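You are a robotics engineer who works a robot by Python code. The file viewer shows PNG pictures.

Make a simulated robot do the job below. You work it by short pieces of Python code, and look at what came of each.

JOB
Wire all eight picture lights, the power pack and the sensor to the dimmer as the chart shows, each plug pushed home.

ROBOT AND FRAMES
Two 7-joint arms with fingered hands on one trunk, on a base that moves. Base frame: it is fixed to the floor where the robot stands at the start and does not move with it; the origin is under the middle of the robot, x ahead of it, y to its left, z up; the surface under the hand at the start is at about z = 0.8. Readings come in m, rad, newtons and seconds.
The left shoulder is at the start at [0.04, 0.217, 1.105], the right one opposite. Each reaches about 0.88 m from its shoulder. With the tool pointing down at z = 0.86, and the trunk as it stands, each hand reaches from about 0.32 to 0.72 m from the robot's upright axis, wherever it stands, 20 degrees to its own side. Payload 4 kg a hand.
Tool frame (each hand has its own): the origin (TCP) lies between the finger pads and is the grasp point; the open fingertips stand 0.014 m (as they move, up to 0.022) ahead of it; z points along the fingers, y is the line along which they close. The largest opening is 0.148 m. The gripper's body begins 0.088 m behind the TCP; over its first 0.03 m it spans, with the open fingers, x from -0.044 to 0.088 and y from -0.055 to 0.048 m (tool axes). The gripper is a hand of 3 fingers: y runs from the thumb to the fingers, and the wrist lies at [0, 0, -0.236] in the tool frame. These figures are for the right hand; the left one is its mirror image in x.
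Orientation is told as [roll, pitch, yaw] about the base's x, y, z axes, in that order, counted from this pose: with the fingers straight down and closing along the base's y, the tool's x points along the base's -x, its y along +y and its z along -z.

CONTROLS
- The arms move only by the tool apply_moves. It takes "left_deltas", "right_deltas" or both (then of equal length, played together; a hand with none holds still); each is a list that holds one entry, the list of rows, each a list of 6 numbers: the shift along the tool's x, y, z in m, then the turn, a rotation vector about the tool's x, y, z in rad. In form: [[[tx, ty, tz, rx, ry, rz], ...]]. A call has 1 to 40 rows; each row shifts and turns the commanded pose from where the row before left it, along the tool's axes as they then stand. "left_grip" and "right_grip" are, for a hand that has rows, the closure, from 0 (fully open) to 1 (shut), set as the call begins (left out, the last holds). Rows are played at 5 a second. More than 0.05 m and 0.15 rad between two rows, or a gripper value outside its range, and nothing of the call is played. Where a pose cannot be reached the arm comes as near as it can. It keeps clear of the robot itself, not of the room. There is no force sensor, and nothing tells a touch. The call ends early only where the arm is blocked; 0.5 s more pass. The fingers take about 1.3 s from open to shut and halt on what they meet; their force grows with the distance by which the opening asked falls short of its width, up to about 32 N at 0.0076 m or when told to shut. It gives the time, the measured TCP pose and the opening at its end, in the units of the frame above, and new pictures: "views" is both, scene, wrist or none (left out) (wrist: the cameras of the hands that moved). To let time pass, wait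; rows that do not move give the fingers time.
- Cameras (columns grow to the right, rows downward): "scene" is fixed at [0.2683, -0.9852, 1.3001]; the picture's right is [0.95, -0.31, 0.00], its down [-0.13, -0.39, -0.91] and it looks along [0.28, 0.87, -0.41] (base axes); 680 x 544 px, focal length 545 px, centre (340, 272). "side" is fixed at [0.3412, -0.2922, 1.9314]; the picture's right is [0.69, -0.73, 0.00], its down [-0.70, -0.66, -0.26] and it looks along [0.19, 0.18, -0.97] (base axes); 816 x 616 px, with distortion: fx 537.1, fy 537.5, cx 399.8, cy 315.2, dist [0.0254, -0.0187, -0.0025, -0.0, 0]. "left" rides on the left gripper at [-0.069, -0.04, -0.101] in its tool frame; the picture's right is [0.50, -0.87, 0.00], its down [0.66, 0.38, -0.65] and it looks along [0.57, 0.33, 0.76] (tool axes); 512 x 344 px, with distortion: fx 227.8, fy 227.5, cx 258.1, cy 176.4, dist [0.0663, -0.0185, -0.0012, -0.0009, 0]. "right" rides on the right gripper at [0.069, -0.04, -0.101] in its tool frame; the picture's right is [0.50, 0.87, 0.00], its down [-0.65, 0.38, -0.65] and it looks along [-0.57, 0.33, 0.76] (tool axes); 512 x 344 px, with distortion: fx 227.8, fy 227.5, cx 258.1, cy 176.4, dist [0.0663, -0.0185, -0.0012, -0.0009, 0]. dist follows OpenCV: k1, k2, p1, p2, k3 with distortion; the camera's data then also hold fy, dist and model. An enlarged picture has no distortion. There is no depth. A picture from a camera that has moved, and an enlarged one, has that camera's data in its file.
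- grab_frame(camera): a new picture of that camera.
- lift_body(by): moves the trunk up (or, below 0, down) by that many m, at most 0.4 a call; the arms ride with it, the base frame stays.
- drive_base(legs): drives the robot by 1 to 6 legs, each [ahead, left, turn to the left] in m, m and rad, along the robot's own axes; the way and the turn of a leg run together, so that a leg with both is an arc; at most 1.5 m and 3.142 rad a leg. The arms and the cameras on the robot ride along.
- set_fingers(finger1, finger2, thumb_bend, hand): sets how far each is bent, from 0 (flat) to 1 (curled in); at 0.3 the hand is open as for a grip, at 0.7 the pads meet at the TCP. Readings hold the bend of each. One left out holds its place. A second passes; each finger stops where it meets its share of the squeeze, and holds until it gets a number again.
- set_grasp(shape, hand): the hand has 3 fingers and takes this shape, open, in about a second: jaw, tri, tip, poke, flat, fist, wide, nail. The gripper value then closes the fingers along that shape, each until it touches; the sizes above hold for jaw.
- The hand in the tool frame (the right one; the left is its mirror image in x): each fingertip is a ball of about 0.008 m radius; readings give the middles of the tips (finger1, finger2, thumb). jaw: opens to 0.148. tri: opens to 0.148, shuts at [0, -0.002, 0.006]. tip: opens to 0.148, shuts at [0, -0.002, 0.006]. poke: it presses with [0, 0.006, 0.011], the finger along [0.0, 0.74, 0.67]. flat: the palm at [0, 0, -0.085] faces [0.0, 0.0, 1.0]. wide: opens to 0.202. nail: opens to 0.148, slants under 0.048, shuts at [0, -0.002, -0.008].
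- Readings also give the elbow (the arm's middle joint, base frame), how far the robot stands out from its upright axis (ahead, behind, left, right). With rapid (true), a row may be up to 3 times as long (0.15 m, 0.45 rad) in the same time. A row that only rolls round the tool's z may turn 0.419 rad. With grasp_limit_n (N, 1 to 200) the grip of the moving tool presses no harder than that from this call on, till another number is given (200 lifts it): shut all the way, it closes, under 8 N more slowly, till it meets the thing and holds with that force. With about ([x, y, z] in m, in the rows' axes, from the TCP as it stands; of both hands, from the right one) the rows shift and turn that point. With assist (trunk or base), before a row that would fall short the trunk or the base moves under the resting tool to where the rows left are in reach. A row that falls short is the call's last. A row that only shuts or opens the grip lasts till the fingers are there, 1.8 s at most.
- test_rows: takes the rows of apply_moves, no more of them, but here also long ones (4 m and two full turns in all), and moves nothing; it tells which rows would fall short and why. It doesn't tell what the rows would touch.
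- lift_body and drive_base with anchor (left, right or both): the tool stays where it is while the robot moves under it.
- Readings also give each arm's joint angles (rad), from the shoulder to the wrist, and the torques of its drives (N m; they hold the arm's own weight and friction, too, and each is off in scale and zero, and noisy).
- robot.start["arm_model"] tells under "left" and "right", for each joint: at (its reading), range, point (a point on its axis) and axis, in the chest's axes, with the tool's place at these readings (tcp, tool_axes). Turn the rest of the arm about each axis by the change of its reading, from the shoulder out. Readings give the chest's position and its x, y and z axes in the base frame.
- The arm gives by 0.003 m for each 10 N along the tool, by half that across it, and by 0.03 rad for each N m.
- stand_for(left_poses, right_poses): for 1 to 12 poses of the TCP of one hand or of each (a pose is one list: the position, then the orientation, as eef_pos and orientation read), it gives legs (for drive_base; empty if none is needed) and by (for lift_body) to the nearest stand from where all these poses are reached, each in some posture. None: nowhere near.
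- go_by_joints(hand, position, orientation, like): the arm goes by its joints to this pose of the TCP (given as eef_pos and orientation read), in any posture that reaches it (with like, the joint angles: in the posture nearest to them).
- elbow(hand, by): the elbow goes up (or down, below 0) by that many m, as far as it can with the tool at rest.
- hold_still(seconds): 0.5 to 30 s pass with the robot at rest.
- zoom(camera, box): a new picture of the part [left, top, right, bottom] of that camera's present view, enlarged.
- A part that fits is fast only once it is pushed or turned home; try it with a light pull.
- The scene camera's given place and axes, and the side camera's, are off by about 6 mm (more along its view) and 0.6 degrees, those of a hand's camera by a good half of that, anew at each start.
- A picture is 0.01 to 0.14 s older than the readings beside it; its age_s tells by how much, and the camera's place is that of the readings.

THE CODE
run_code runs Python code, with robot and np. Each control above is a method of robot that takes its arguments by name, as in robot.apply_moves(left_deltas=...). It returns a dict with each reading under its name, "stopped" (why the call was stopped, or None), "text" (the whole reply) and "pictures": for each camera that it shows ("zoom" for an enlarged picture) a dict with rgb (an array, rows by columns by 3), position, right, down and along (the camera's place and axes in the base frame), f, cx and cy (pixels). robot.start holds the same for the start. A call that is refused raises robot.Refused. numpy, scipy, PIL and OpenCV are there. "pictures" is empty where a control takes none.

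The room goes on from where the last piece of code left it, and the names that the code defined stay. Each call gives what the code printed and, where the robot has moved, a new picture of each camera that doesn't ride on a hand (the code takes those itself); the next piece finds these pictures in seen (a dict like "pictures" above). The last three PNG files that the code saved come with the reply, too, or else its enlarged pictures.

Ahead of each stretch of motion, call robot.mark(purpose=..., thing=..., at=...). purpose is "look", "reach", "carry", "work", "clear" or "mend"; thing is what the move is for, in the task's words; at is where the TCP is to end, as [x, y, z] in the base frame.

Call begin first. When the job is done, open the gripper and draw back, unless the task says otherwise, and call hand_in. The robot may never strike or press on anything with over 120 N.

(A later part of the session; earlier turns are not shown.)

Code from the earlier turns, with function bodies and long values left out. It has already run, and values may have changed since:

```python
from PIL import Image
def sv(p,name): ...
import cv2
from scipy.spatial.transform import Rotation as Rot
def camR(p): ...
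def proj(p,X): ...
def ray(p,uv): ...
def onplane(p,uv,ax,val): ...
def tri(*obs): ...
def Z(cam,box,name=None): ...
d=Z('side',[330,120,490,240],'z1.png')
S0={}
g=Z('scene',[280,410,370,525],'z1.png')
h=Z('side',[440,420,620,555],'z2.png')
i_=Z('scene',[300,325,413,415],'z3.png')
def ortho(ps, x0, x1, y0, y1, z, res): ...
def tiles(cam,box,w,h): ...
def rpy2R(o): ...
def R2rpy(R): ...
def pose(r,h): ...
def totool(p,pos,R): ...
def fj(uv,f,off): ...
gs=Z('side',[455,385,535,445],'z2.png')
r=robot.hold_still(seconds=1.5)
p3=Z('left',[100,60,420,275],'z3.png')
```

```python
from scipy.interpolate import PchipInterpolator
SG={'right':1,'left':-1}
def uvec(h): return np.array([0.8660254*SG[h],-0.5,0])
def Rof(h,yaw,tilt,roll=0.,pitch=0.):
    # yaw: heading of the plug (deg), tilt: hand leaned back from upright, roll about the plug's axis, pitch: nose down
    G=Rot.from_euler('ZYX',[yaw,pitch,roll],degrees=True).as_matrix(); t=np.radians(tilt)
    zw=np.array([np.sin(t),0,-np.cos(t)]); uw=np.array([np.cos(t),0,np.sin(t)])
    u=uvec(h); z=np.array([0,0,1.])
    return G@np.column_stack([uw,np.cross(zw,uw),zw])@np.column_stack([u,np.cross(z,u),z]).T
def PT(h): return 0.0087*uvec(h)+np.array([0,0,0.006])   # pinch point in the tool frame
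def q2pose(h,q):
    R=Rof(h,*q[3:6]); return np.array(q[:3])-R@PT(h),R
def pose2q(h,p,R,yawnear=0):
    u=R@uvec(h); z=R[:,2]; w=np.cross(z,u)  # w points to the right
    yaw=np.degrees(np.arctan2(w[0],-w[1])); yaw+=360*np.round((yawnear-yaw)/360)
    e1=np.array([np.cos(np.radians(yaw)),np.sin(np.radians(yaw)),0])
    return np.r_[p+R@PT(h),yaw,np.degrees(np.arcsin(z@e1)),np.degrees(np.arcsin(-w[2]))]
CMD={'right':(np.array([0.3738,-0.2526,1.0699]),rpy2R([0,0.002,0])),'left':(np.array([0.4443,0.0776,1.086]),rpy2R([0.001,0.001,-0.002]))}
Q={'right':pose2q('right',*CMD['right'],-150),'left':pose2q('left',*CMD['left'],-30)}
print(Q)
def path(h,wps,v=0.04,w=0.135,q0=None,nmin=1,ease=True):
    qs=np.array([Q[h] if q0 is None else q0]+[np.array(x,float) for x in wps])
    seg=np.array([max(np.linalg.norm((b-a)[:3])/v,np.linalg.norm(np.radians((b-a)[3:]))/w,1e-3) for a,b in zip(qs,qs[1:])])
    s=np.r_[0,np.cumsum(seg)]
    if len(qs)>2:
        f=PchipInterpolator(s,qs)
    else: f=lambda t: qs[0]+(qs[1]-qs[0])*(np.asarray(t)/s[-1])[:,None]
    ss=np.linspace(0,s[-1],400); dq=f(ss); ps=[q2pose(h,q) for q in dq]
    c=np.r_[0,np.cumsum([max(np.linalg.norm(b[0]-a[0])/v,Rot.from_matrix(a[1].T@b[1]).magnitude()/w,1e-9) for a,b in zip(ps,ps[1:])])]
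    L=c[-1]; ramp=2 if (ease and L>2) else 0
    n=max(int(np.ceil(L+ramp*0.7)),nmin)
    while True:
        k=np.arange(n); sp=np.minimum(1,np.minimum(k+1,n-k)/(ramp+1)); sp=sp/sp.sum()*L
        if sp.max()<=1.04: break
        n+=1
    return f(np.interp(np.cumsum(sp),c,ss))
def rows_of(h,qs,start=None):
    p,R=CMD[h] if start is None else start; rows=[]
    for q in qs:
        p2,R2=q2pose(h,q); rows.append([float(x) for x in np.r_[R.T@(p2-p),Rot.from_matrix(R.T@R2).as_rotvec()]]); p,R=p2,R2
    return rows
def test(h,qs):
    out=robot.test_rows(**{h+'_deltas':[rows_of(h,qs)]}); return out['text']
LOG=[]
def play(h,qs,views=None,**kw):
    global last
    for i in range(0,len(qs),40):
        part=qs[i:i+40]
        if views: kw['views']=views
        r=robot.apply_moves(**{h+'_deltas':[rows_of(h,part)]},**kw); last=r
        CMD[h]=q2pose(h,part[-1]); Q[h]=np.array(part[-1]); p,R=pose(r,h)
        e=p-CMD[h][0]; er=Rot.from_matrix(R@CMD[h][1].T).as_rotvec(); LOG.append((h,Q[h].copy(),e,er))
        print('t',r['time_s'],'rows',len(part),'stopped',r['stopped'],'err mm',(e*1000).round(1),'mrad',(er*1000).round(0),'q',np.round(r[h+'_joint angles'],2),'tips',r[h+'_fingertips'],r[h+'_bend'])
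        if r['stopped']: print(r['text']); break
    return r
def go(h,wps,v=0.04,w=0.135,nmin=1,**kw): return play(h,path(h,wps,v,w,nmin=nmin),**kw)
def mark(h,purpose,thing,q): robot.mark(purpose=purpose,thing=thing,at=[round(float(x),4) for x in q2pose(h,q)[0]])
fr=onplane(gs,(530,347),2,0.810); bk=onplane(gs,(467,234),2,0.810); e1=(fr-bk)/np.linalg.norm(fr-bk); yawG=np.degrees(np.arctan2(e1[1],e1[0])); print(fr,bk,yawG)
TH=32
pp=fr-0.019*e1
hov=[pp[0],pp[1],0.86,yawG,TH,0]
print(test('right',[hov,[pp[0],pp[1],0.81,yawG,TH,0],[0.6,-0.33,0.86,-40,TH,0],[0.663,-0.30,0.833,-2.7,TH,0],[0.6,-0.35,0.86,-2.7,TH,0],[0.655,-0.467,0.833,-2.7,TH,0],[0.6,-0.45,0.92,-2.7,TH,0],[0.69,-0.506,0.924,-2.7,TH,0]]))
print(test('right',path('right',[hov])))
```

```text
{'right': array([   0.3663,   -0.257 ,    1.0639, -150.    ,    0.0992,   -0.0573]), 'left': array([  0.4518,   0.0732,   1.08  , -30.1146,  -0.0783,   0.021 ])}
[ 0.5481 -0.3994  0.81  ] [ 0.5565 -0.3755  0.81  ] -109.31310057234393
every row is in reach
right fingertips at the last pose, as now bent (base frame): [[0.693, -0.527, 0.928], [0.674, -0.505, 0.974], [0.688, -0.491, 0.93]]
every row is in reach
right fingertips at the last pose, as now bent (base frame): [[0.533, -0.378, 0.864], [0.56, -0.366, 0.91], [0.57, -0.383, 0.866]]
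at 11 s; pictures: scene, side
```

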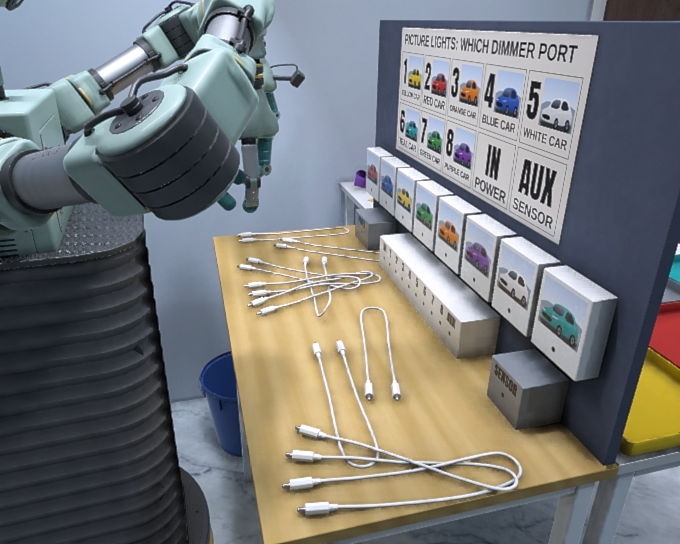

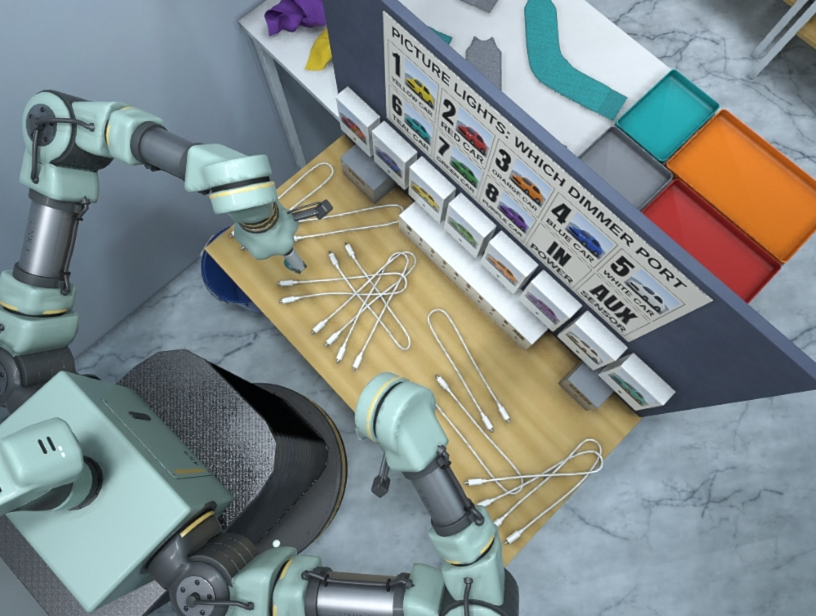

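```python
SOCK=['power','IN','1','2','3','4','5','6','7','8','AUX','sensor','red','blue','yellow','green','orange','purple','white','teal']
DIM={'scene':(680,544),'side':(816,616),'left':(512,344),'right':(512,344)}
def full(cam): return robot.grab_frame(camera=cam)['pictures'][cam]
def zat(cam,X,mag=6,base=None,name=None):
    base=base or full(cam); W,H=DIM[cam]; uv=proj(base,X); w,hh=W/mag,H/mag
    x0=np.clip(uv[0]-w/2,0,W-w-1); y0=np.clip(uv[1]-hh/2,0,H-hh-1)
    return Z(cam,[x0,y0,x0+w+0.5,y0+hh+0.5],name)
def blob(p,uv,rad):
    gimg=cv2.cvtColor(p['rgb'],cv2.COLOR_RGB2GRAY).astype(np.float32)
    gs_=cv2.GaussianBlur(gimg,(0,0),1.0); H,W=gimg.shape
    k=int(max(9,p['f']*0.008/np.linalg.norm(uv[2:5]-p['position'])*1.3))|1
    bg=cv2.morphologyEx(gs_,cv2.MORPH_CLOSE,cv2.getStructuringElement(cv2.MORPH_ELLIPSE,(k,k)))
    dk=cv2.GaussianBlur((bg-gs_)/np.maximum(bg,20),(0,0),k/8)
    yy,xx=np.mgrid[:H,:W]; sc=dk*np.exp(-((xx-uv[0])**2+(yy-uv[1])**2)/(2*rad**2))
    y,x=np.unravel_index(np.argmax(sc),sc.shape); d=(bg-gs_)
    pk=d[max(0,y-2):y+3,max(0,x-2):x+3].max(); n,lab=cv2.connectedComponents((d>pk*0.5).astype(np.uint8))
    sub=d[max(0,y-2):y+3,max(0,x-2):x+3]; j=np.unravel_index(np.argmax(sub),sub.shape); m=lab==lab[max(0,y-2)+j[0],max(0,x-2)+j[1]]
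    return np.array([xx[m].mean()+0.5,yy[m].mean()+0.5])
def crop(p,uv,s=50,out=130,label='',marks=()):
    M=np.array([[out/(2*s),0,-(uv[0]-0.5-s)*out/(2*s)],[0,out/(2*s),-(uv[1]-0.5-s)*out/(2*s)]])
    im=cv2.warpAffine(np.ascontiguousarray(p['rgb']),M,(out,out),flags=cv2.INTER_CUBIC)
    for m in marks:
        c=M@np.r_[np.array(m)-0.5,1]; cv2.circle(im,(int(round(c[0])),int(round(c[1]))),1,(255,0,0),-1)
    cv2.putText(im,label,(2,11),0,0.4,(255,255,0),1); return im
def montage(ims,n,name):
    ims=list(ims)
    while len(ims)%n: ims.append(np.zeros_like(ims[0]))
    Image.fromarray(np.vstack([np.hstack(ims[i:i+n]) for i in range(0,len(ims),n)])).save(name)
def holes(cam,names,S,corr=lambda p:p,rad=0.004):
    base=full(cam); W,H=DIM[cam]; out={}; ims=[]
    for k in names:
        X=S[k]; uv=proj(corr(base),X)
        if (X-base['position'])@base['along']<0.03 or not(4<uv[0]<W-4 and 4<uv[1]<H-4): continue
        p=zat(cam,X,6,base); uv=proj(corr(p),X)
        c=blob(p,np.r_[uv,X],rad*p['f']/((X-p['position'])@p['along'])); out[k]=({a_:b_ for a_,b_ in p.items() if a_!='rgb'},c)
        ims.append(crop(p,c,max(30,0.012*p['f']/((X-p['position'])@p['along'])),130,cam[:2]+' '+k,[c]))
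    return out,ims
Hsc,i1=holes('scene',SOCK,S0); Hsi,i2=holes('side',SOCK,S0); Hr0,i3=holes('right',SOCK,S0)
montage(i1+i2+i3,10,'z1.png')
```

```text
at 11 s; pictures: z1.png
```

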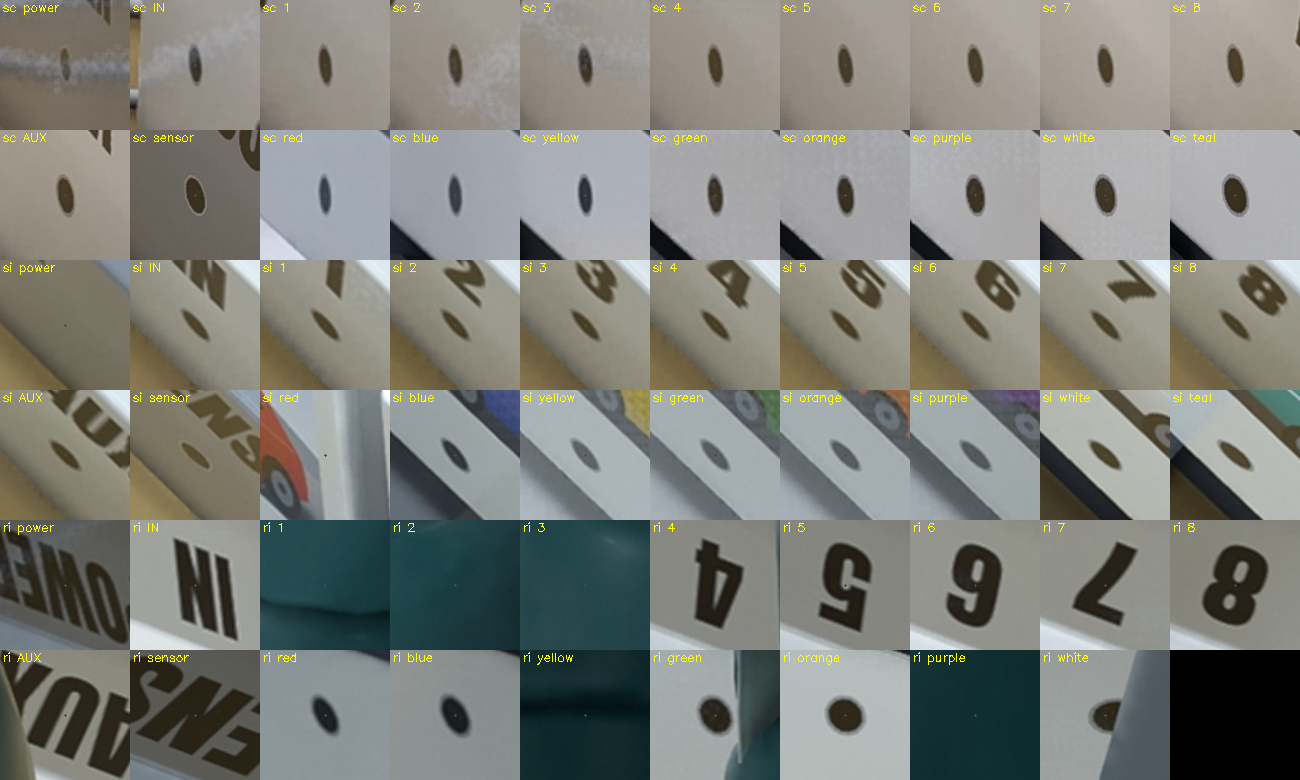

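```python
S1={k:v-np.array([0,0,0.012]) for k,v in S0.items()}
Hr0,i3=holes('right',['power','IN','4','5','6','7','8','AUX','sensor','red','blue','orange'],S1,rad=0.003)
Hsi['power']=({a_:b_ for a_,b_ in d.items() if a_!='rgb'},np.array([139.5,319.5])); Hsi['red']=({a_:b_ for a_,b_ in d.items() if a_!='rgb'},np.array([125.5,97.5]))
montage(i3,6,'z1.png')
rH=Z('right',[190,80,275,137],'z2.png')
rG=Z('right',[100,65,185,122],'z3.png')
```

```text
at 11 s; pictures: z1.png, z2.png, z3.png
```

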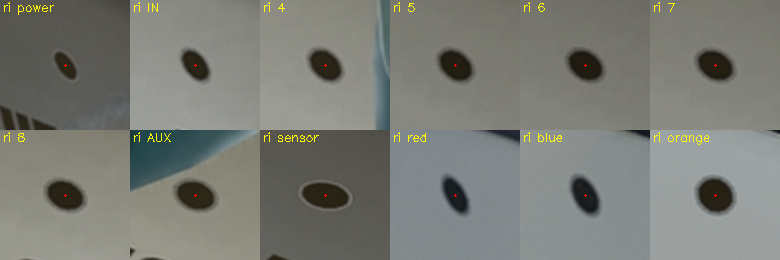

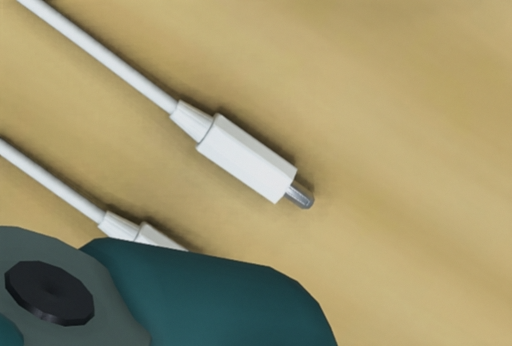

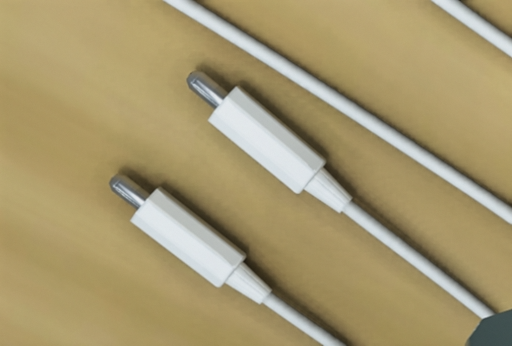

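```python
from scipy.optimize import least_squares
def meta(p): return {a_:b_ for a_,b_ in p.items() if a_!='rgb'}
OBS=[]  # (cam, view id, meta, uv, landmark, sigma in mm at the thing)
def addholes(cam,view,Hh,skip=()):
    for k,(m,c) in Hh.items():
        if k not in skip: OBS.append((cam,view,m,np.array(c,float),k,0.25))
addholes('scene',None,Hsc); addholes('side',None,Hsi); addholes('right','r0',Hr0)
def addpt(k,*l,s=0.4):
    for cam,view,p,uv in l: OBS.append((cam,view,meta(p),np.array(uv,float),k,s))
addpt('pG1',('right','r0',rG,(120,185)),('side',None,gs,(552,379)),('scene',None,i_,(586,449)))
addpt('pG2',('right','r0',rG,(198,82)),('side',None,gs,(381,474)),('scene',None,i_,(418,448)))
addpt('pJ2',('scene',None,g,(219,474)),('side',None,h,(298,556))); addpt('pI1',('scene',None,g,(207,84)),('side',None,h,(116,286)))
LIGHTS=['red','blue','yellow','green','orange','purple','white','teal']; PORTS=['IN','1','2','3','4','5','6','7','8','AUX']
def sockets(s):
    x0,y0,psi,zd,pd,dl,l0,pl,zl,dp,lp,ds,ls,zp=s
    n=np.array([np.cos(psi),np.sin(psi),0]); t=np.array([-np.sin(psi),np.cos(psi),0]); o=np.array([x0,y0,0]); zz=np.array([0,0,1.]); S={}
    for i,k in enumerate(PORTS): S[k]=o-t*pd*i+zz*zd
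    for i,k in enumerate(LIGHTS): S[k]=o+n*dl+t*(l0-pl*i)+zz*zl
    S['power']=o+n*dp+t*lp+zz*zd; S['sensor']=o+n*ds+t*ls+zz*zd
    return S
STR=np.array([0.6975,0.0212,-0.047,0.83,0.0358,0.036,0.203,0.1044,0.92,0.0,0.167,0.0,-0.49,0.805])
CAL={c:np.zeros(6) for c in DIM}; VIEW={}; PTS={}
def apply6(p,v):
    q=dict(p); R=camR(p); q['position']=np.array(p['position'])+v[3:]@R
    R2=Rot.from_rotvec(v[:3]).as_matrix().T@R; q['right'],q['down'],q['along']=R2; return q
def cor(cam,p,view=None): return apply6(p,CAL[cam]+VIEW.get(view,0))
SIG={'scene':np.r_[[0.007]*3,0.004,0.004,0.008],'side':np.r_[[0.007]*3,0.004,0.004,0.008],'right':np.r_[[0.004]*3,0.0025,0.0025,0.004],'left':np.r_[[0.004]*3,0.0025,0.0025,0.004]}
SV=np.r_[[0.0012]*3,[0.0008]*3]
def BA(verbose=True):
    global STR,S,PSI
    cams=list(DIM); views=sorted({o[1] for o in OBS if o[1]}); pts=sorted({o[4] for o in OBS if o[4] not in SOCK})
    for k in pts:
        if k not in PTS: PTS[k]=tri(*[(cor(o[0],o[2],o[1]),o[3]) for o in OBS if o[4]==k])[0]
    x0=np.r_[STR,np.concatenate([CAL[c] for c in cams]),np.concatenate([VIEW.get(v,np.zeros(6)) for v in views]),np.concatenate([PTS[k] for k in pts])]
    A=np.array([[(o[3][0]-o[2]['cx'])/o[2]['f'],(o[3][1]-o[2]['cy'])/o[2]['f']] for o in OBS]); CR=np.array([camR(o[2]) for o in OBS]); CP=np.array([o[2]['position'] for o in OBS]); sg=np.array([o[5] for o in OBS])*1e-3
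    ic=np.array([cams.index(o[0]) for o in OBS]); iv=np.array([views.index(o[1]) if o[1] else -1 for o in OBS]); il=np.array([(SOCK+pts).index(o[4]) for o in OBS]); flat=np.array([k[0]=='p' for k in pts])
    def un(x):
        i=len(STR); c=x[i:i+24].reshape(4,6); i+=24; v=x[i:i+6*len(views)].reshape(-1,6); i+=6*len(views); return x[:len(STR)],c,v,x[i:].reshape(-1,3)
    def res(x,raw=False):
        s,c,v,P_=un(x); S_=sockets(s); L=np.vstack([[S_[k] for k in SOCK],P_])[il]; dv=c[ic]+np.vstack([v,np.zeros(6)])[iv]
        Xc=np.einsum('nij,nj->ni',CR,L-CP)-dv[:,3:]; Xc=Rot.from_rotvec(-dv[:,:3]).apply(Xc)
        e=Xc[:,:2]-A*Xc[:,2:]
        if raw: return e
        return np.r_[(e/sg[:,None]).ravel(),np.concatenate([c[i]/SIG[k] for i,k in enumerate(cams)]),(v/SV).ravel(),(P_[flat,2]-s[13])/0.0005]
    sol=least_squares(res,x0,x_scale=1e-3,loss='soft_l1',f_scale=3); s,c,v,P_=un(sol.x); STR=s.copy()
    for i,k in enumerate(cams): CAL[k]=c[i].copy()
    for i,k in enumerate(views): VIEW[k]=v[i].copy()
    for i,k in enumerate(pts): PTS[k]=P_[i].copy()
    S=sockets(STR); PSI=np.degrees(STR[2]); e=res(sol.x,True)*1000
    if verbose:
        sd=np.sqrt(np.diag(np.linalg.pinv(sol.jac.T@sol.jac)))
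        print('STR',STR,'psi',PSI,'\nsd mm',(sd[:14]*1000).round(1))
        for i,k in enumerate(cams): print(k,(CAL[k]*1000).round(1),(sd[14+6*i:20+6*i]*1000).round(1))
        print('rms mm',e.std().round(2),[(o[0],o[1],o[4],x.round(1)) for o,x in zip(OBS,e) if np.abs(x).max()>0.7])
BA(); print(PTS)
```

```text
STR [ 0.6973  0.0195 -0.0534  0.8276  0.0361  0.0365  0.206   0.1052  0.9195 -0.0001  0.1682  0.     -0.4928  0.8047] psi -3.0585699204484422 
sd mm [4.2 3.8 3.1 4.1 0.3 0.4 1.5 0.8 3.7 0.2 1.3 0.2 3.6 4.2]
scene [-6.2  6.4 -1.8 -4.7  2.4  1.3] [0.9 3.  2.8 2.9 2.9 5.1]
side [-7.   0.3  1.2 -2.1 -1.7 -0.8] [2.3 2.3 3.  2.6 3.  5.6]
left [-0.  0. -0. -0. -0.  0.] [4.  4.  4.  2.5 2.5 4. ]
right [ 1.2  2.  -5.3 -2.1  1.1  0.3] [2.7 2.6 2.7 2.2 2.1 3. ]
rms mm 0.07 []
{'pG1': array([ 0.5412, -0.4102,  0.8046]), 'pG2': array([ 0.5032, -0.3975,  0.8047]), 'pI1': array([ 0.3898, -0.4242,  0.8048]), 'pJ2': array([ 0.3601, -0.5551,  0.8045])}
at 11 s; pictures: none, as the robot has not moved
```

```python
def plugfrom(cam,p,tip,back,z=None,view=None):
    z=STR[13] if z is None else z; pc=cor(cam,p,view)
    a_=onplane(pc,tip,2,z); b_=onplane(pc,back,2,z); e=(a_-b_)/np.linalg.norm(a_-b_)
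    return a_,np.degrees(np.arctan2(e[1],e[0])),np.linalg.norm(a_-b_)
def ev(yaw): return np.array([np.cos(np.radians(yaw)),np.sin(np.radians(yaw)),0])
ball,yw,L=plugfrom('side',gs,(552,379),(441,187)); print(ball,yw,L)
print(plugfrom('right',rG,(120,185),(267,298),view='r0'))
LP=0.0257 # ball centre ahead of the pinch
pp=ball-LP*ev(yw)
hov=[pp[0],pp[1],0.848,yw,TH,0]
mark('right','reach','plug of the sensor cable',[pp[0],pp[1],0.807,yw,TH,0])
r=go('right',[[pp[0]-0.02,pp[1]+0.015,0.90,yw-4,TH-3,0],hov],right_grip=0.9)
print(r['right_finger_gap'])
hp=full('right'); sv(hp,'z1.png')
p1=zat('scene',[pp[0],pp[1],0.845],4,name='z2.png')
```

```text
[ 0.5411 -0.4105  0.8047] -108.38036027866481 0.043688817302373624
(array([ 0.5411, -0.4099,  0.8047]), np.float64(-107.85763738223943), np.float64(0.043336376685232283))
t 13.5 rows 10 stopped None err mm [1.1 1.4 1.1] mrad [ 1.  1. -3.] q [ 1.7   0.58 -2.01  1.3  -2.4   2.13  0.79] tips [[0.0078, 0.0018, 0.0033], [-0.0068, 0.0016, 0.0029], [0.0, -0.0134, 0.0043]] [0.71, 0.71, 0.65]
0.0157
at 13 s; pictures: scene, side, z1.png, z2.png
```

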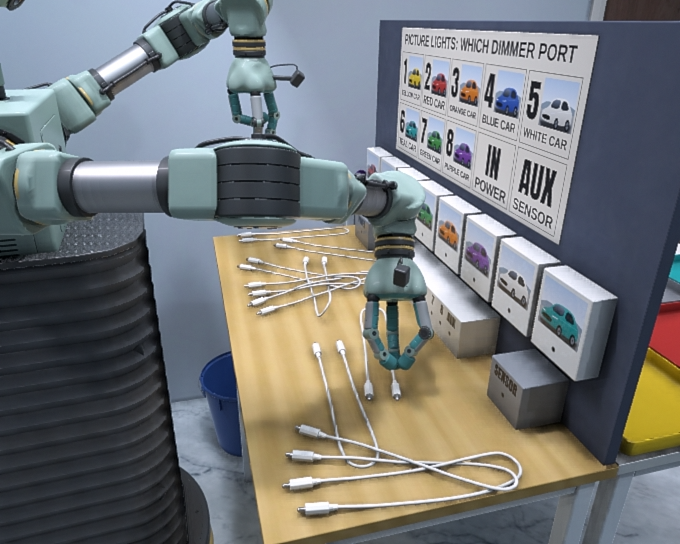

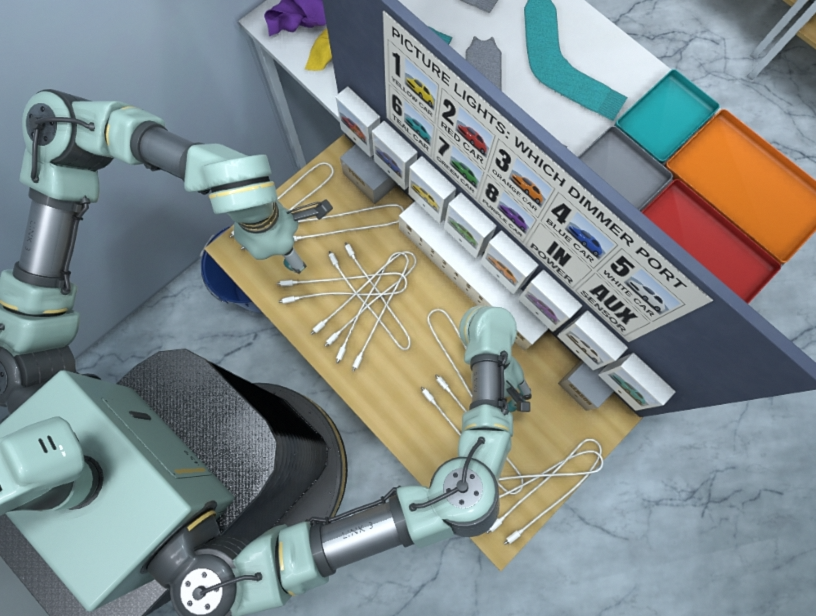

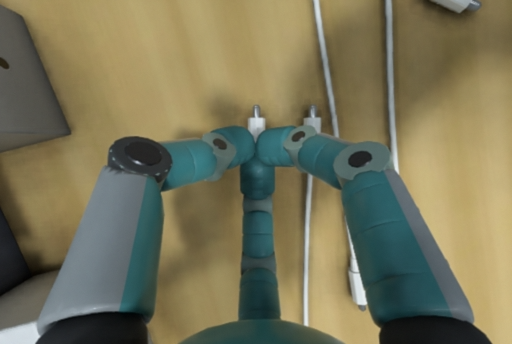

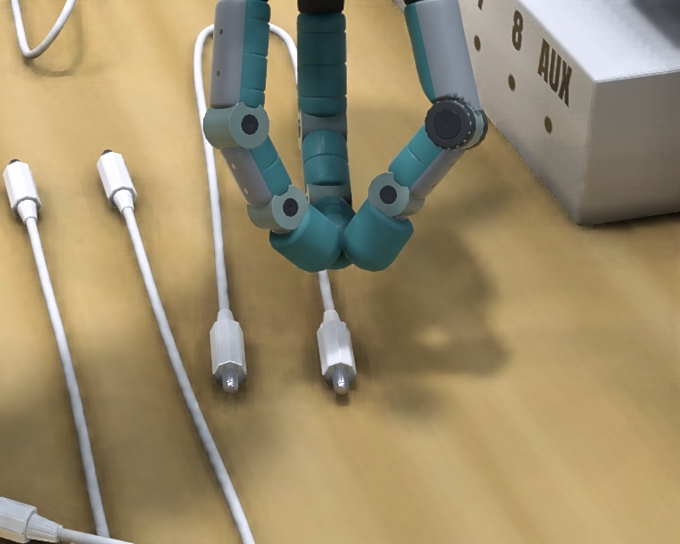

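```python
r=robot.hold_still(seconds=0.8)
def fs(r,h): print(r['time_s'],r[h+'_fingertips'],r[h+'_bend'],r[h+'_finger_gap'],r[h+'_shape'],'pos err',((np.array(r[h+'_eef_pos'])-CMD[h][0])*1000).round(1))
fs(r,'right')
hp=Z('right',[170,70,350,190],'z1.png')
p1=zat('scene',[pp[0],pp[1],0.845],6,name='z2.png')
```

```text
14.3 [[0.0133, 0.0068, 0.006], [-0.0128, 0.0073, 0.0061], [0.0009, -0.0145, 0.0059]] [0.66, 0.66, 0.66] 0.0143 jaw pos err [1.1 1.5 0.9]
at 14 s; pictures: scene, side, z1.png, z2.png
```

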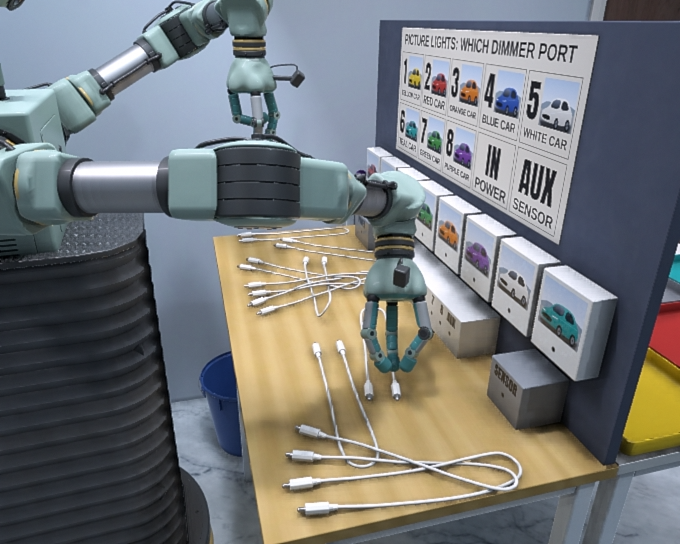

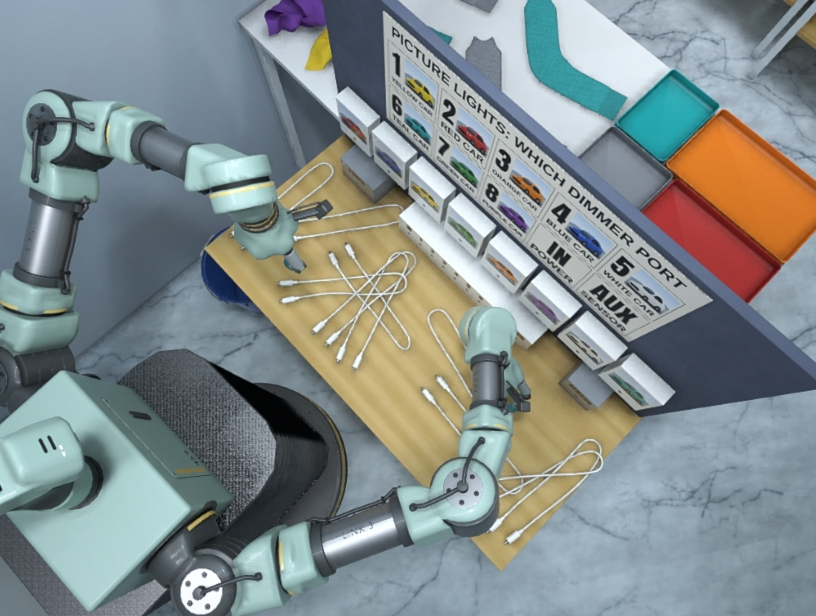

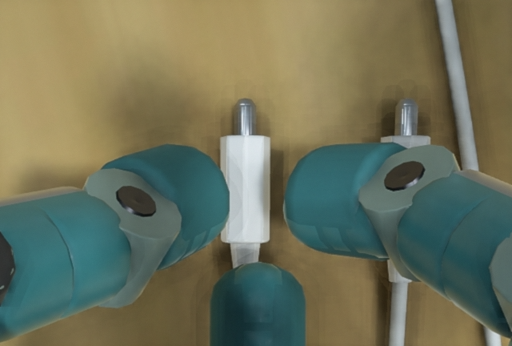

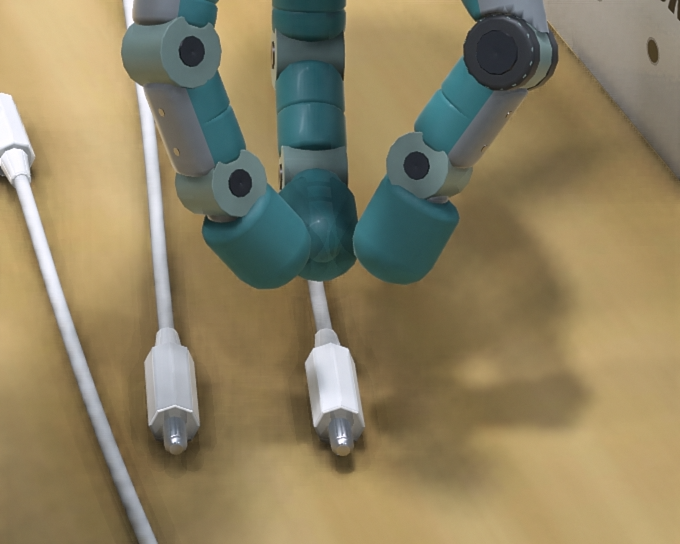

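```python
r=robot.set_fingers(finger1=0.6,finger2=1.0,hand='right'); fs(r,'right')
hp=Z('right',[170,70,350,190],'z1.png')
p1=zat('scene',[pp[0],pp[1],0.845],6,name='z2.png')
```

```text
15.6 [[0.0225, 0.0135, 0.0056], [0.0186, -0.0108, -0.0284], [0.0009, -0.0145, 0.0059]] [0.6, 0.91, 0.66] 0.0211 fingers pos err [1.1 1.4 0.9]
at 16 s; pictures: scene, side, z1.png, z2.png
```

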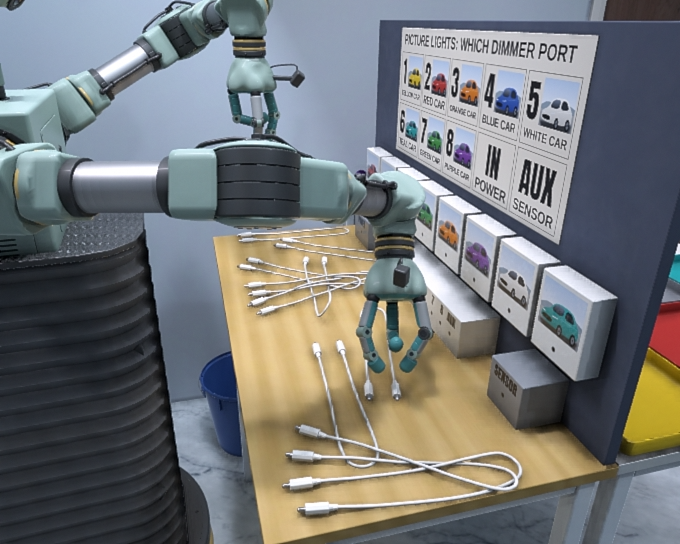

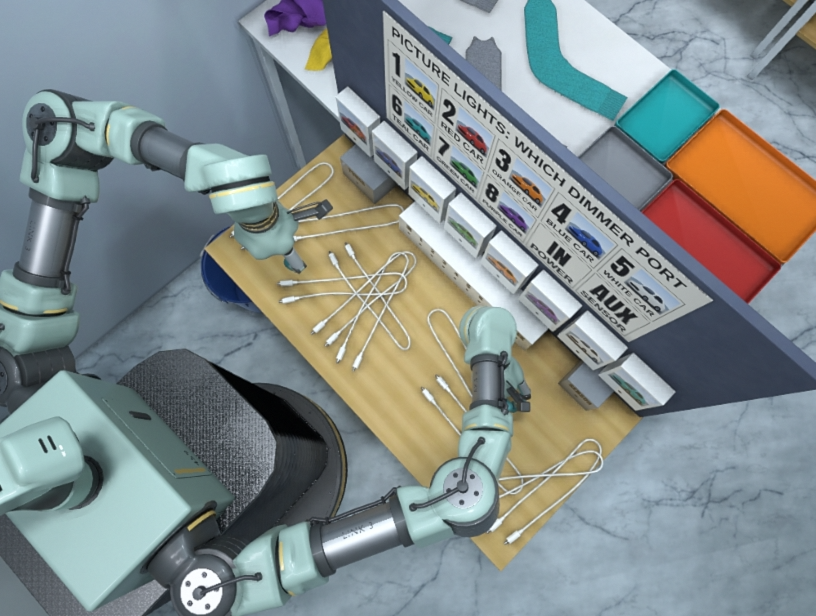

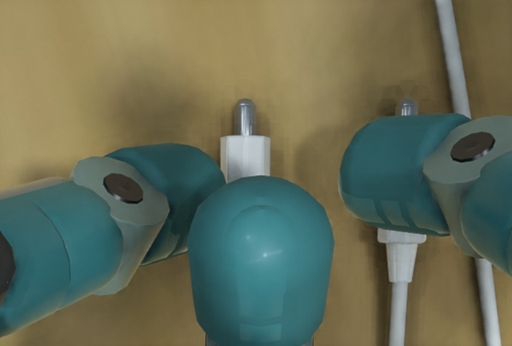

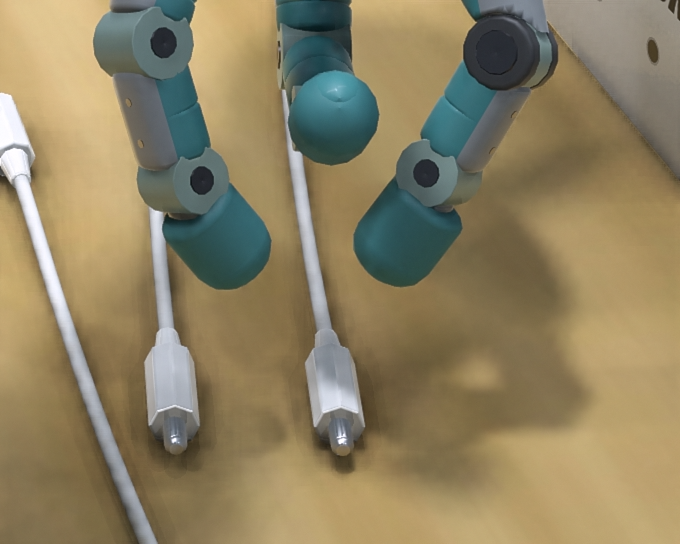

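```python
hp2=Z('right',[235,85,335,152],'z1.png')
hp3=Z('right',[0,35,85,92],'z2.png')
hp4=Z('right',[320,260,405,317],'z3.png')
hfull=full('right'); print(meta(hfull))
def camcmd(h,pz=None):
    p,R=pz or CMD[h]; s=SG[h]
    return p+R@np.array([0.069*s,-0.04,-0.101])
print(camcmd('right'))
```

```text
{'position': array([ 0.5489, -0.3894,  0.9757]), 'right': array([-0.9483,  0.3175,  0.0013]), 'down': array([0.3138, 0.9365, 0.1567]), 'along': array([ 0.0485,  0.149 , -0.9876]), 'f': 227.8, 'cx': 258.1, 'cy': 176.4, 'fy': 227.5, 'dist': array([ 0.0663, -0.0185, -0.0012, -0.0009,  0.    ]), 'model': 'radial', 'age_s': 0.037}
[ 0.5482 -0.3895  0.9764]
at 16 s; pictures: z1.png, z2.png, z3.png
```

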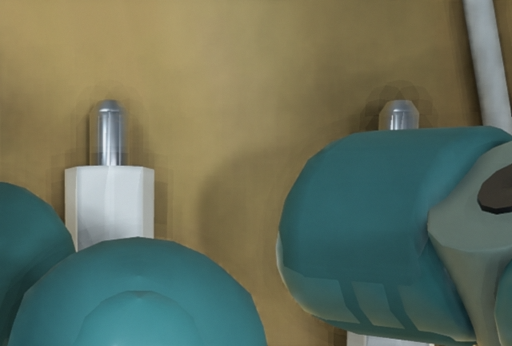

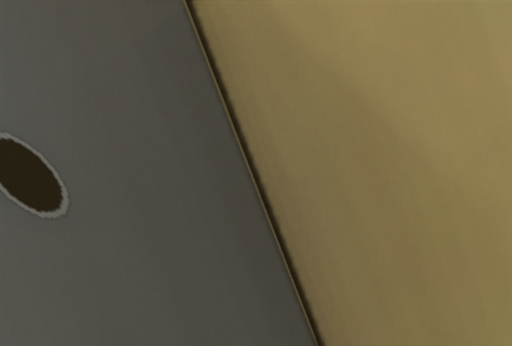

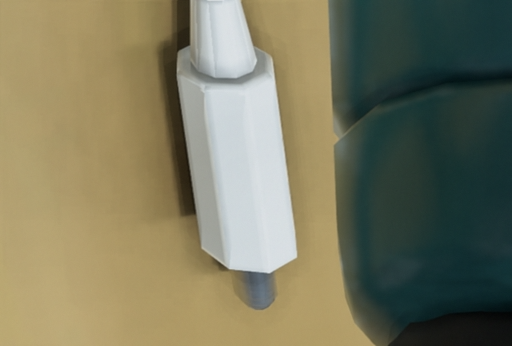

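```python
addpt('pG1',('right','r1',hp2,(107,117)),s=0.25); addpt('pG2',('right','r1',hp2,(398,117)),s=0.25); addpt('sensor',('right','r1',hp3,(26,175)),s=0.3)
# finger joint discs seen by the hand camera and the scene camera at the same time
addpt('fT',('right','r1',hp,(122.5,187.5)),('scene',None,p1,(426.5,174)),s=0.2); addpt('f1',('right','r1',hp,(473,146)),('scene',None,p1,(202,180.5)),s=0.2)
addpt('ftipT',('right','r1',hp,(184,187)),('scene',None,p1,(392,247)),s=0.7); addpt('ftip1',('right','r1',hp,(385,172)),('scene',None,p1,(232,251)),s=0.7)
BA(); print(PTS); print(VIEW)
p_,R_=CMD['right']
for k in ['fT','f1','ftipT','ftip1']: print(k,R_.T@(PTS[k]-p_))
print(plugfrom('right',hp2,(107,117),(112,245),view='r1'))
```

```text
STR [ 0.7012  0.0216 -0.0533  0.8281  0.0361  0.0362  0.206   0.1052  0.92   -0.0001  0.1682 -0.     -0.4928  0.8045] psi -3.052160974020729 
sd mm [2.2 1.9 2.8 2.5 0.1 0.2 0.8 0.4 2.4 0.2 0.7 0.2 1.7 2.5]
scene [-5.5  7.6 -4.4 -2.9  1.7  4.1] [0.7 2.6 2.3 2.5 2.3 3.2]
side [-4.9  2.1  0.6 -3.  -3.5  0.2] [2.  2.  2.6 2.3 2.5 3.9]
left [ 0.  0. -0.  0. -0. -0.] [4.  4.  4.  2.5 2.5 4. ]
right [-1.4  1.1 -6.6 -1.6  3.   3.4] [2.4 2.2 2.5 1.6 1.6 2.3]
rms mm 0.09 []
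{'pG1': array([ 0.5455, -0.4081,  0.8045]), 'pG2': array([ 0.5073, -0.3955,  0.8045]), 'pI1': array([ 0.3938, -0.4222,  0.8046]), 'pJ2': array([ 0.3641, -0.5531,  0.8042]), 'f1': array([ 0.5165, -0.3835,  0.8702]), 'fT': array([ 0.5696, -0.3944,  0.8682]), 'ftip1': array([ 0.5254, -0.3832,  0.8481]), 'ftipT': array([ 0.5625, -0.3925,  0.8477])}
{'r0': array([-0.0001, -0.0002, -0.0004, -0.0004,  0.0004, -0.0002]), 'r1': array([-0.    ,  0.0003, -0.0001,  0.0002, -0.0001,  0.0003])}
fT [ 0.0069 -0.0293 -0.0103]
f1 [ 0.0395  0.0141 -0.0086]
ftipT [ 0.0015 -0.0177  0.0073]
ftip1 [0.0228 0.0139 0.0085]
(array([ 0.5456, -0.4081,  0.8045]), np.float64(-105.89628074876455), np.float64(0.01743196777073936))
at 16 s; pictures: none, as the robot has not moved
```

```python
def mount(h):
    s=SG[h]; u=uvec(h); z=np.array([0,0,1.]); w=np.cross(z,u); a_=np.radians(40.88)
    al=-np.sin(a_)*u+np.cos(a_)*z; return dict(position=0.08*u-0.1006*z,right=w,down=np.cross(al,w),along=al)
print(mount('right'),mount('left'))
def intool(h,p,cal=True):
    q=meta(p); q.update(mount(h)); return apply6(q,CAL[h]) if cal else q
def wvec(h): return np.cross([0,0,1.],uvec(h))   # to the plug's right
o,dv=ray(intool('right',hp),(256.5,200)); X=o+dv*((0.006-o[2])/dv[2]); print('mid between the tips: right',X@wvec('right'),'u',X@uvec('right'))
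LAT={'right':X@wvec('right')-0.0002}
ball=PTS['pG1']; yw=-108.0
def rv(yaw): return -ev(yaw+90)  # right of heading
pp=ball-0.0262*ev(yw)-(0.003+LAT['right'])*rv(yw)
print(pp,Q['right'])
r=go('right',[[pp[0],pp[1],0.825,yw,TH,0],[pp[0],pp[1],0.8105,yw,TH,0]],v=0.012)
hp=Z('right',[200,80,320,160],'z1.png')
p1=zat('scene',[pp[0],pp[1],0.82],6,name='z2.png')
```

```text
{'position': array([ 0.0693, -0.04  , -0.1006]), 'right': array([ 0.5  ,  0.866, -0.   ]), 'down': array([-0.6548,  0.378 , -0.6545]), 'along': array([-0.5668,  0.3272,  0.7561])} {'position': array([-0.0693, -0.04  , -0.1006]), 'right': array([ 0.5  , -0.866,  0.   ]), 'down': array([ 0.6548,  0.378 , -0.6545]), 'along': array([0.5668, 0.3272, 0.7561])}
mid between the tips: right -0.00040234782895456916 u 0.009404943666896263
[ 0.5559 -0.3839  0.8045] [   0.5492   -0.3861    0.848  -108.3804   32.        0.    ]
t 17.2 rows 6 stopped None err mm [1.4 0.  1.5] mrad [ 1. -0.  1.] q [ 1.62  0.55 -1.99  1.23 -2.41  2.06  0.82] tips [[0.0225, 0.0135, 0.0056], [0.0176, -0.0103, -0.0462], [0.0009, -0.0145, 0.0059]] [0.6, 1.0, 0.35]
at 17 s; pictures: scene, side, z1.png, z2.png
```

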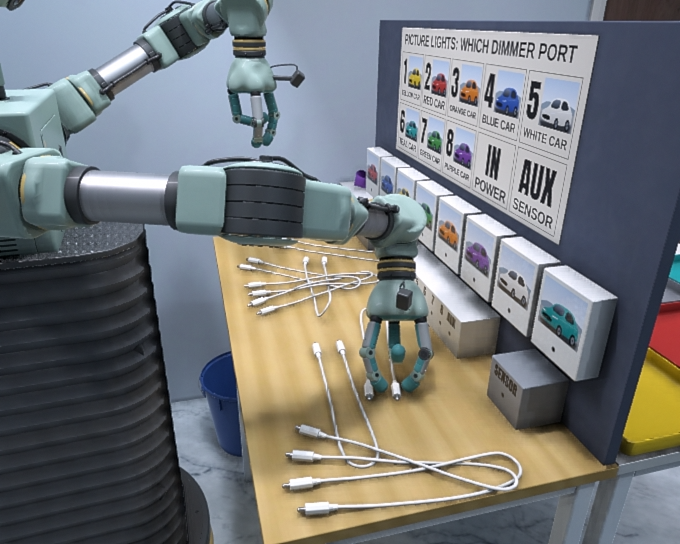

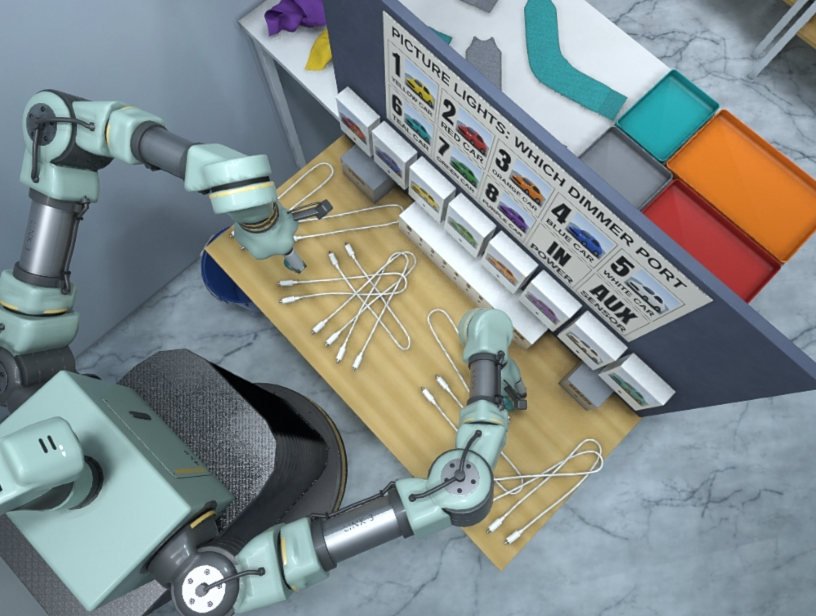

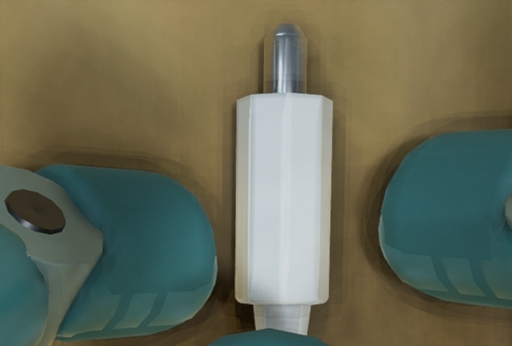

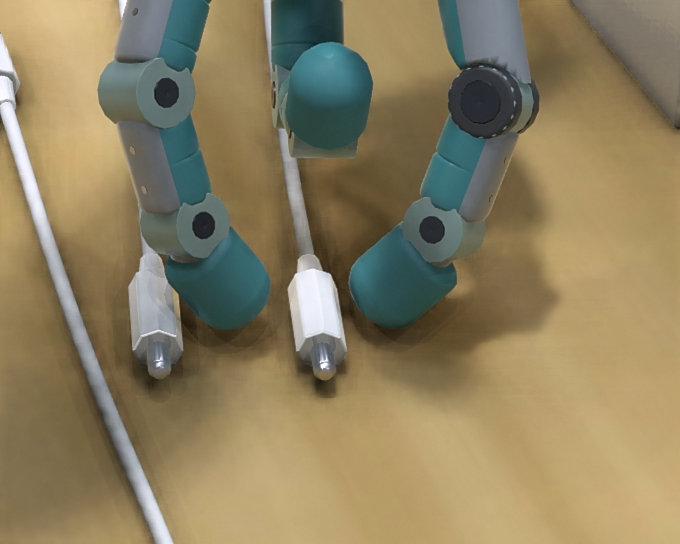

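```python
q=Q['right'].copy(); q[2]=0.808; q[:3]+=0.001*ev(yw)+0.001*rv(yw)
r=go('right',[q]); 
r=robot.set_fingers(finger1=0.72,hand='right'); fs(r,'right')
hp=Z('right',[200,80,320,160],'z1.png')
p1=zat('scene',[pp[0],pp[1],0.82],6,name='z2.png')
```

```text
t 17.8 rows 1 stopped None err mm [0.7 0.3 3.1] mrad [ 0. -2.  1.] q [ 1.61  0.56 -1.99  1.24 -2.41  2.06  0.82] tips [[0.0225, 0.0135, 0.0056], [0.0176, -0.0103, -0.0462], [-0.0004, -0.0155, 0.0054]] [0.6, 1.0, 0.35]
19.2 [[0.008, 0.0036, 0.0066], [0.0176, -0.0103, -0.0462], [-0.0001, -0.0178, 0.0068]] [0.7, 1.0, 0.35] 0.0078 fingers pos err [-0.5 -0.6  4. ]
at 19 s; pictures: scene, side, z1.png, z2.png
```

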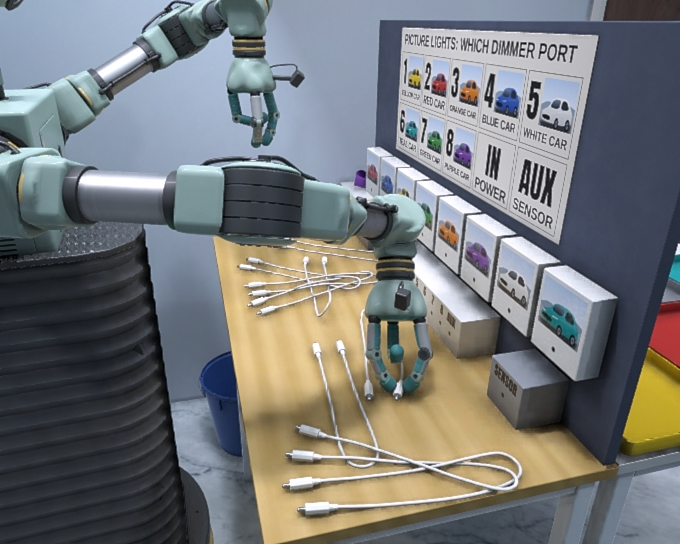

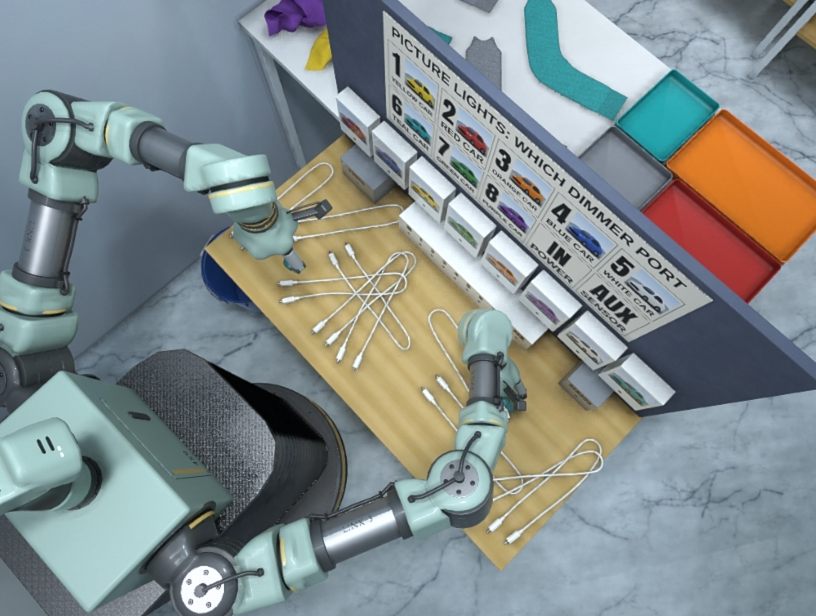

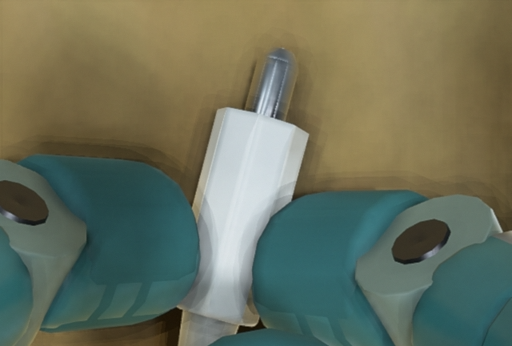

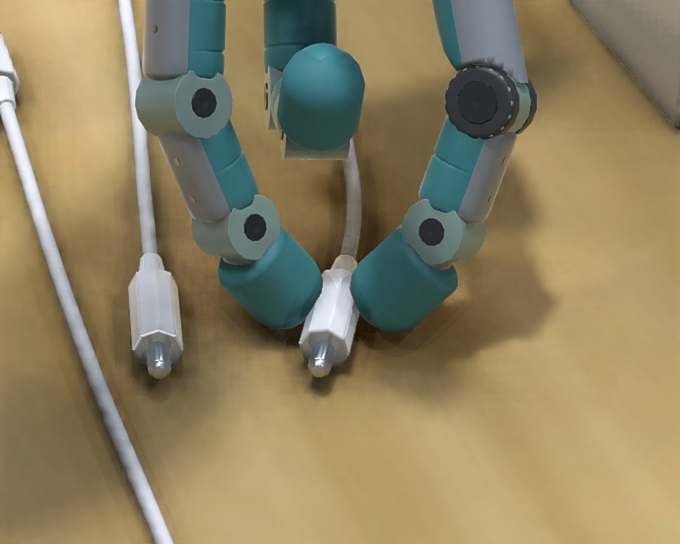

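```python
print(r['right_joint torques'])
mark('right','mend','plug of the sensor cable',Q['right'])
r=robot.set_fingers(finger1=0.61,hand='right'); fs(r,'right'); print(r['right_joint torques'])
hpa=Z('right',[200,80,320,160],'z1.png')
p1a=zat('scene',[pp[0],pp[1],0.82],6,name='z2.png'); print(hpa['position']-camcmd('right'))
```

```text
[16.51, -1.61, 3.41, -1.59, 0.14, -0.86, 0.04]
20.5 [[0.0227, 0.0116, 0.0054], [0.0176, -0.0103, -0.0462], [-0.0002, -0.0194, 0.0062]] [0.61, 1.0, 0.35] 0.0219 fingers pos err [0.3 0.7 2. ]
[18.42, 0.22, 3.37, -0.65, 0.23, 0.05, 0.04]
[0.0016 0.0012 0.0009]
at 20 s; pictures: scene, side, z1.png, z2.png
```

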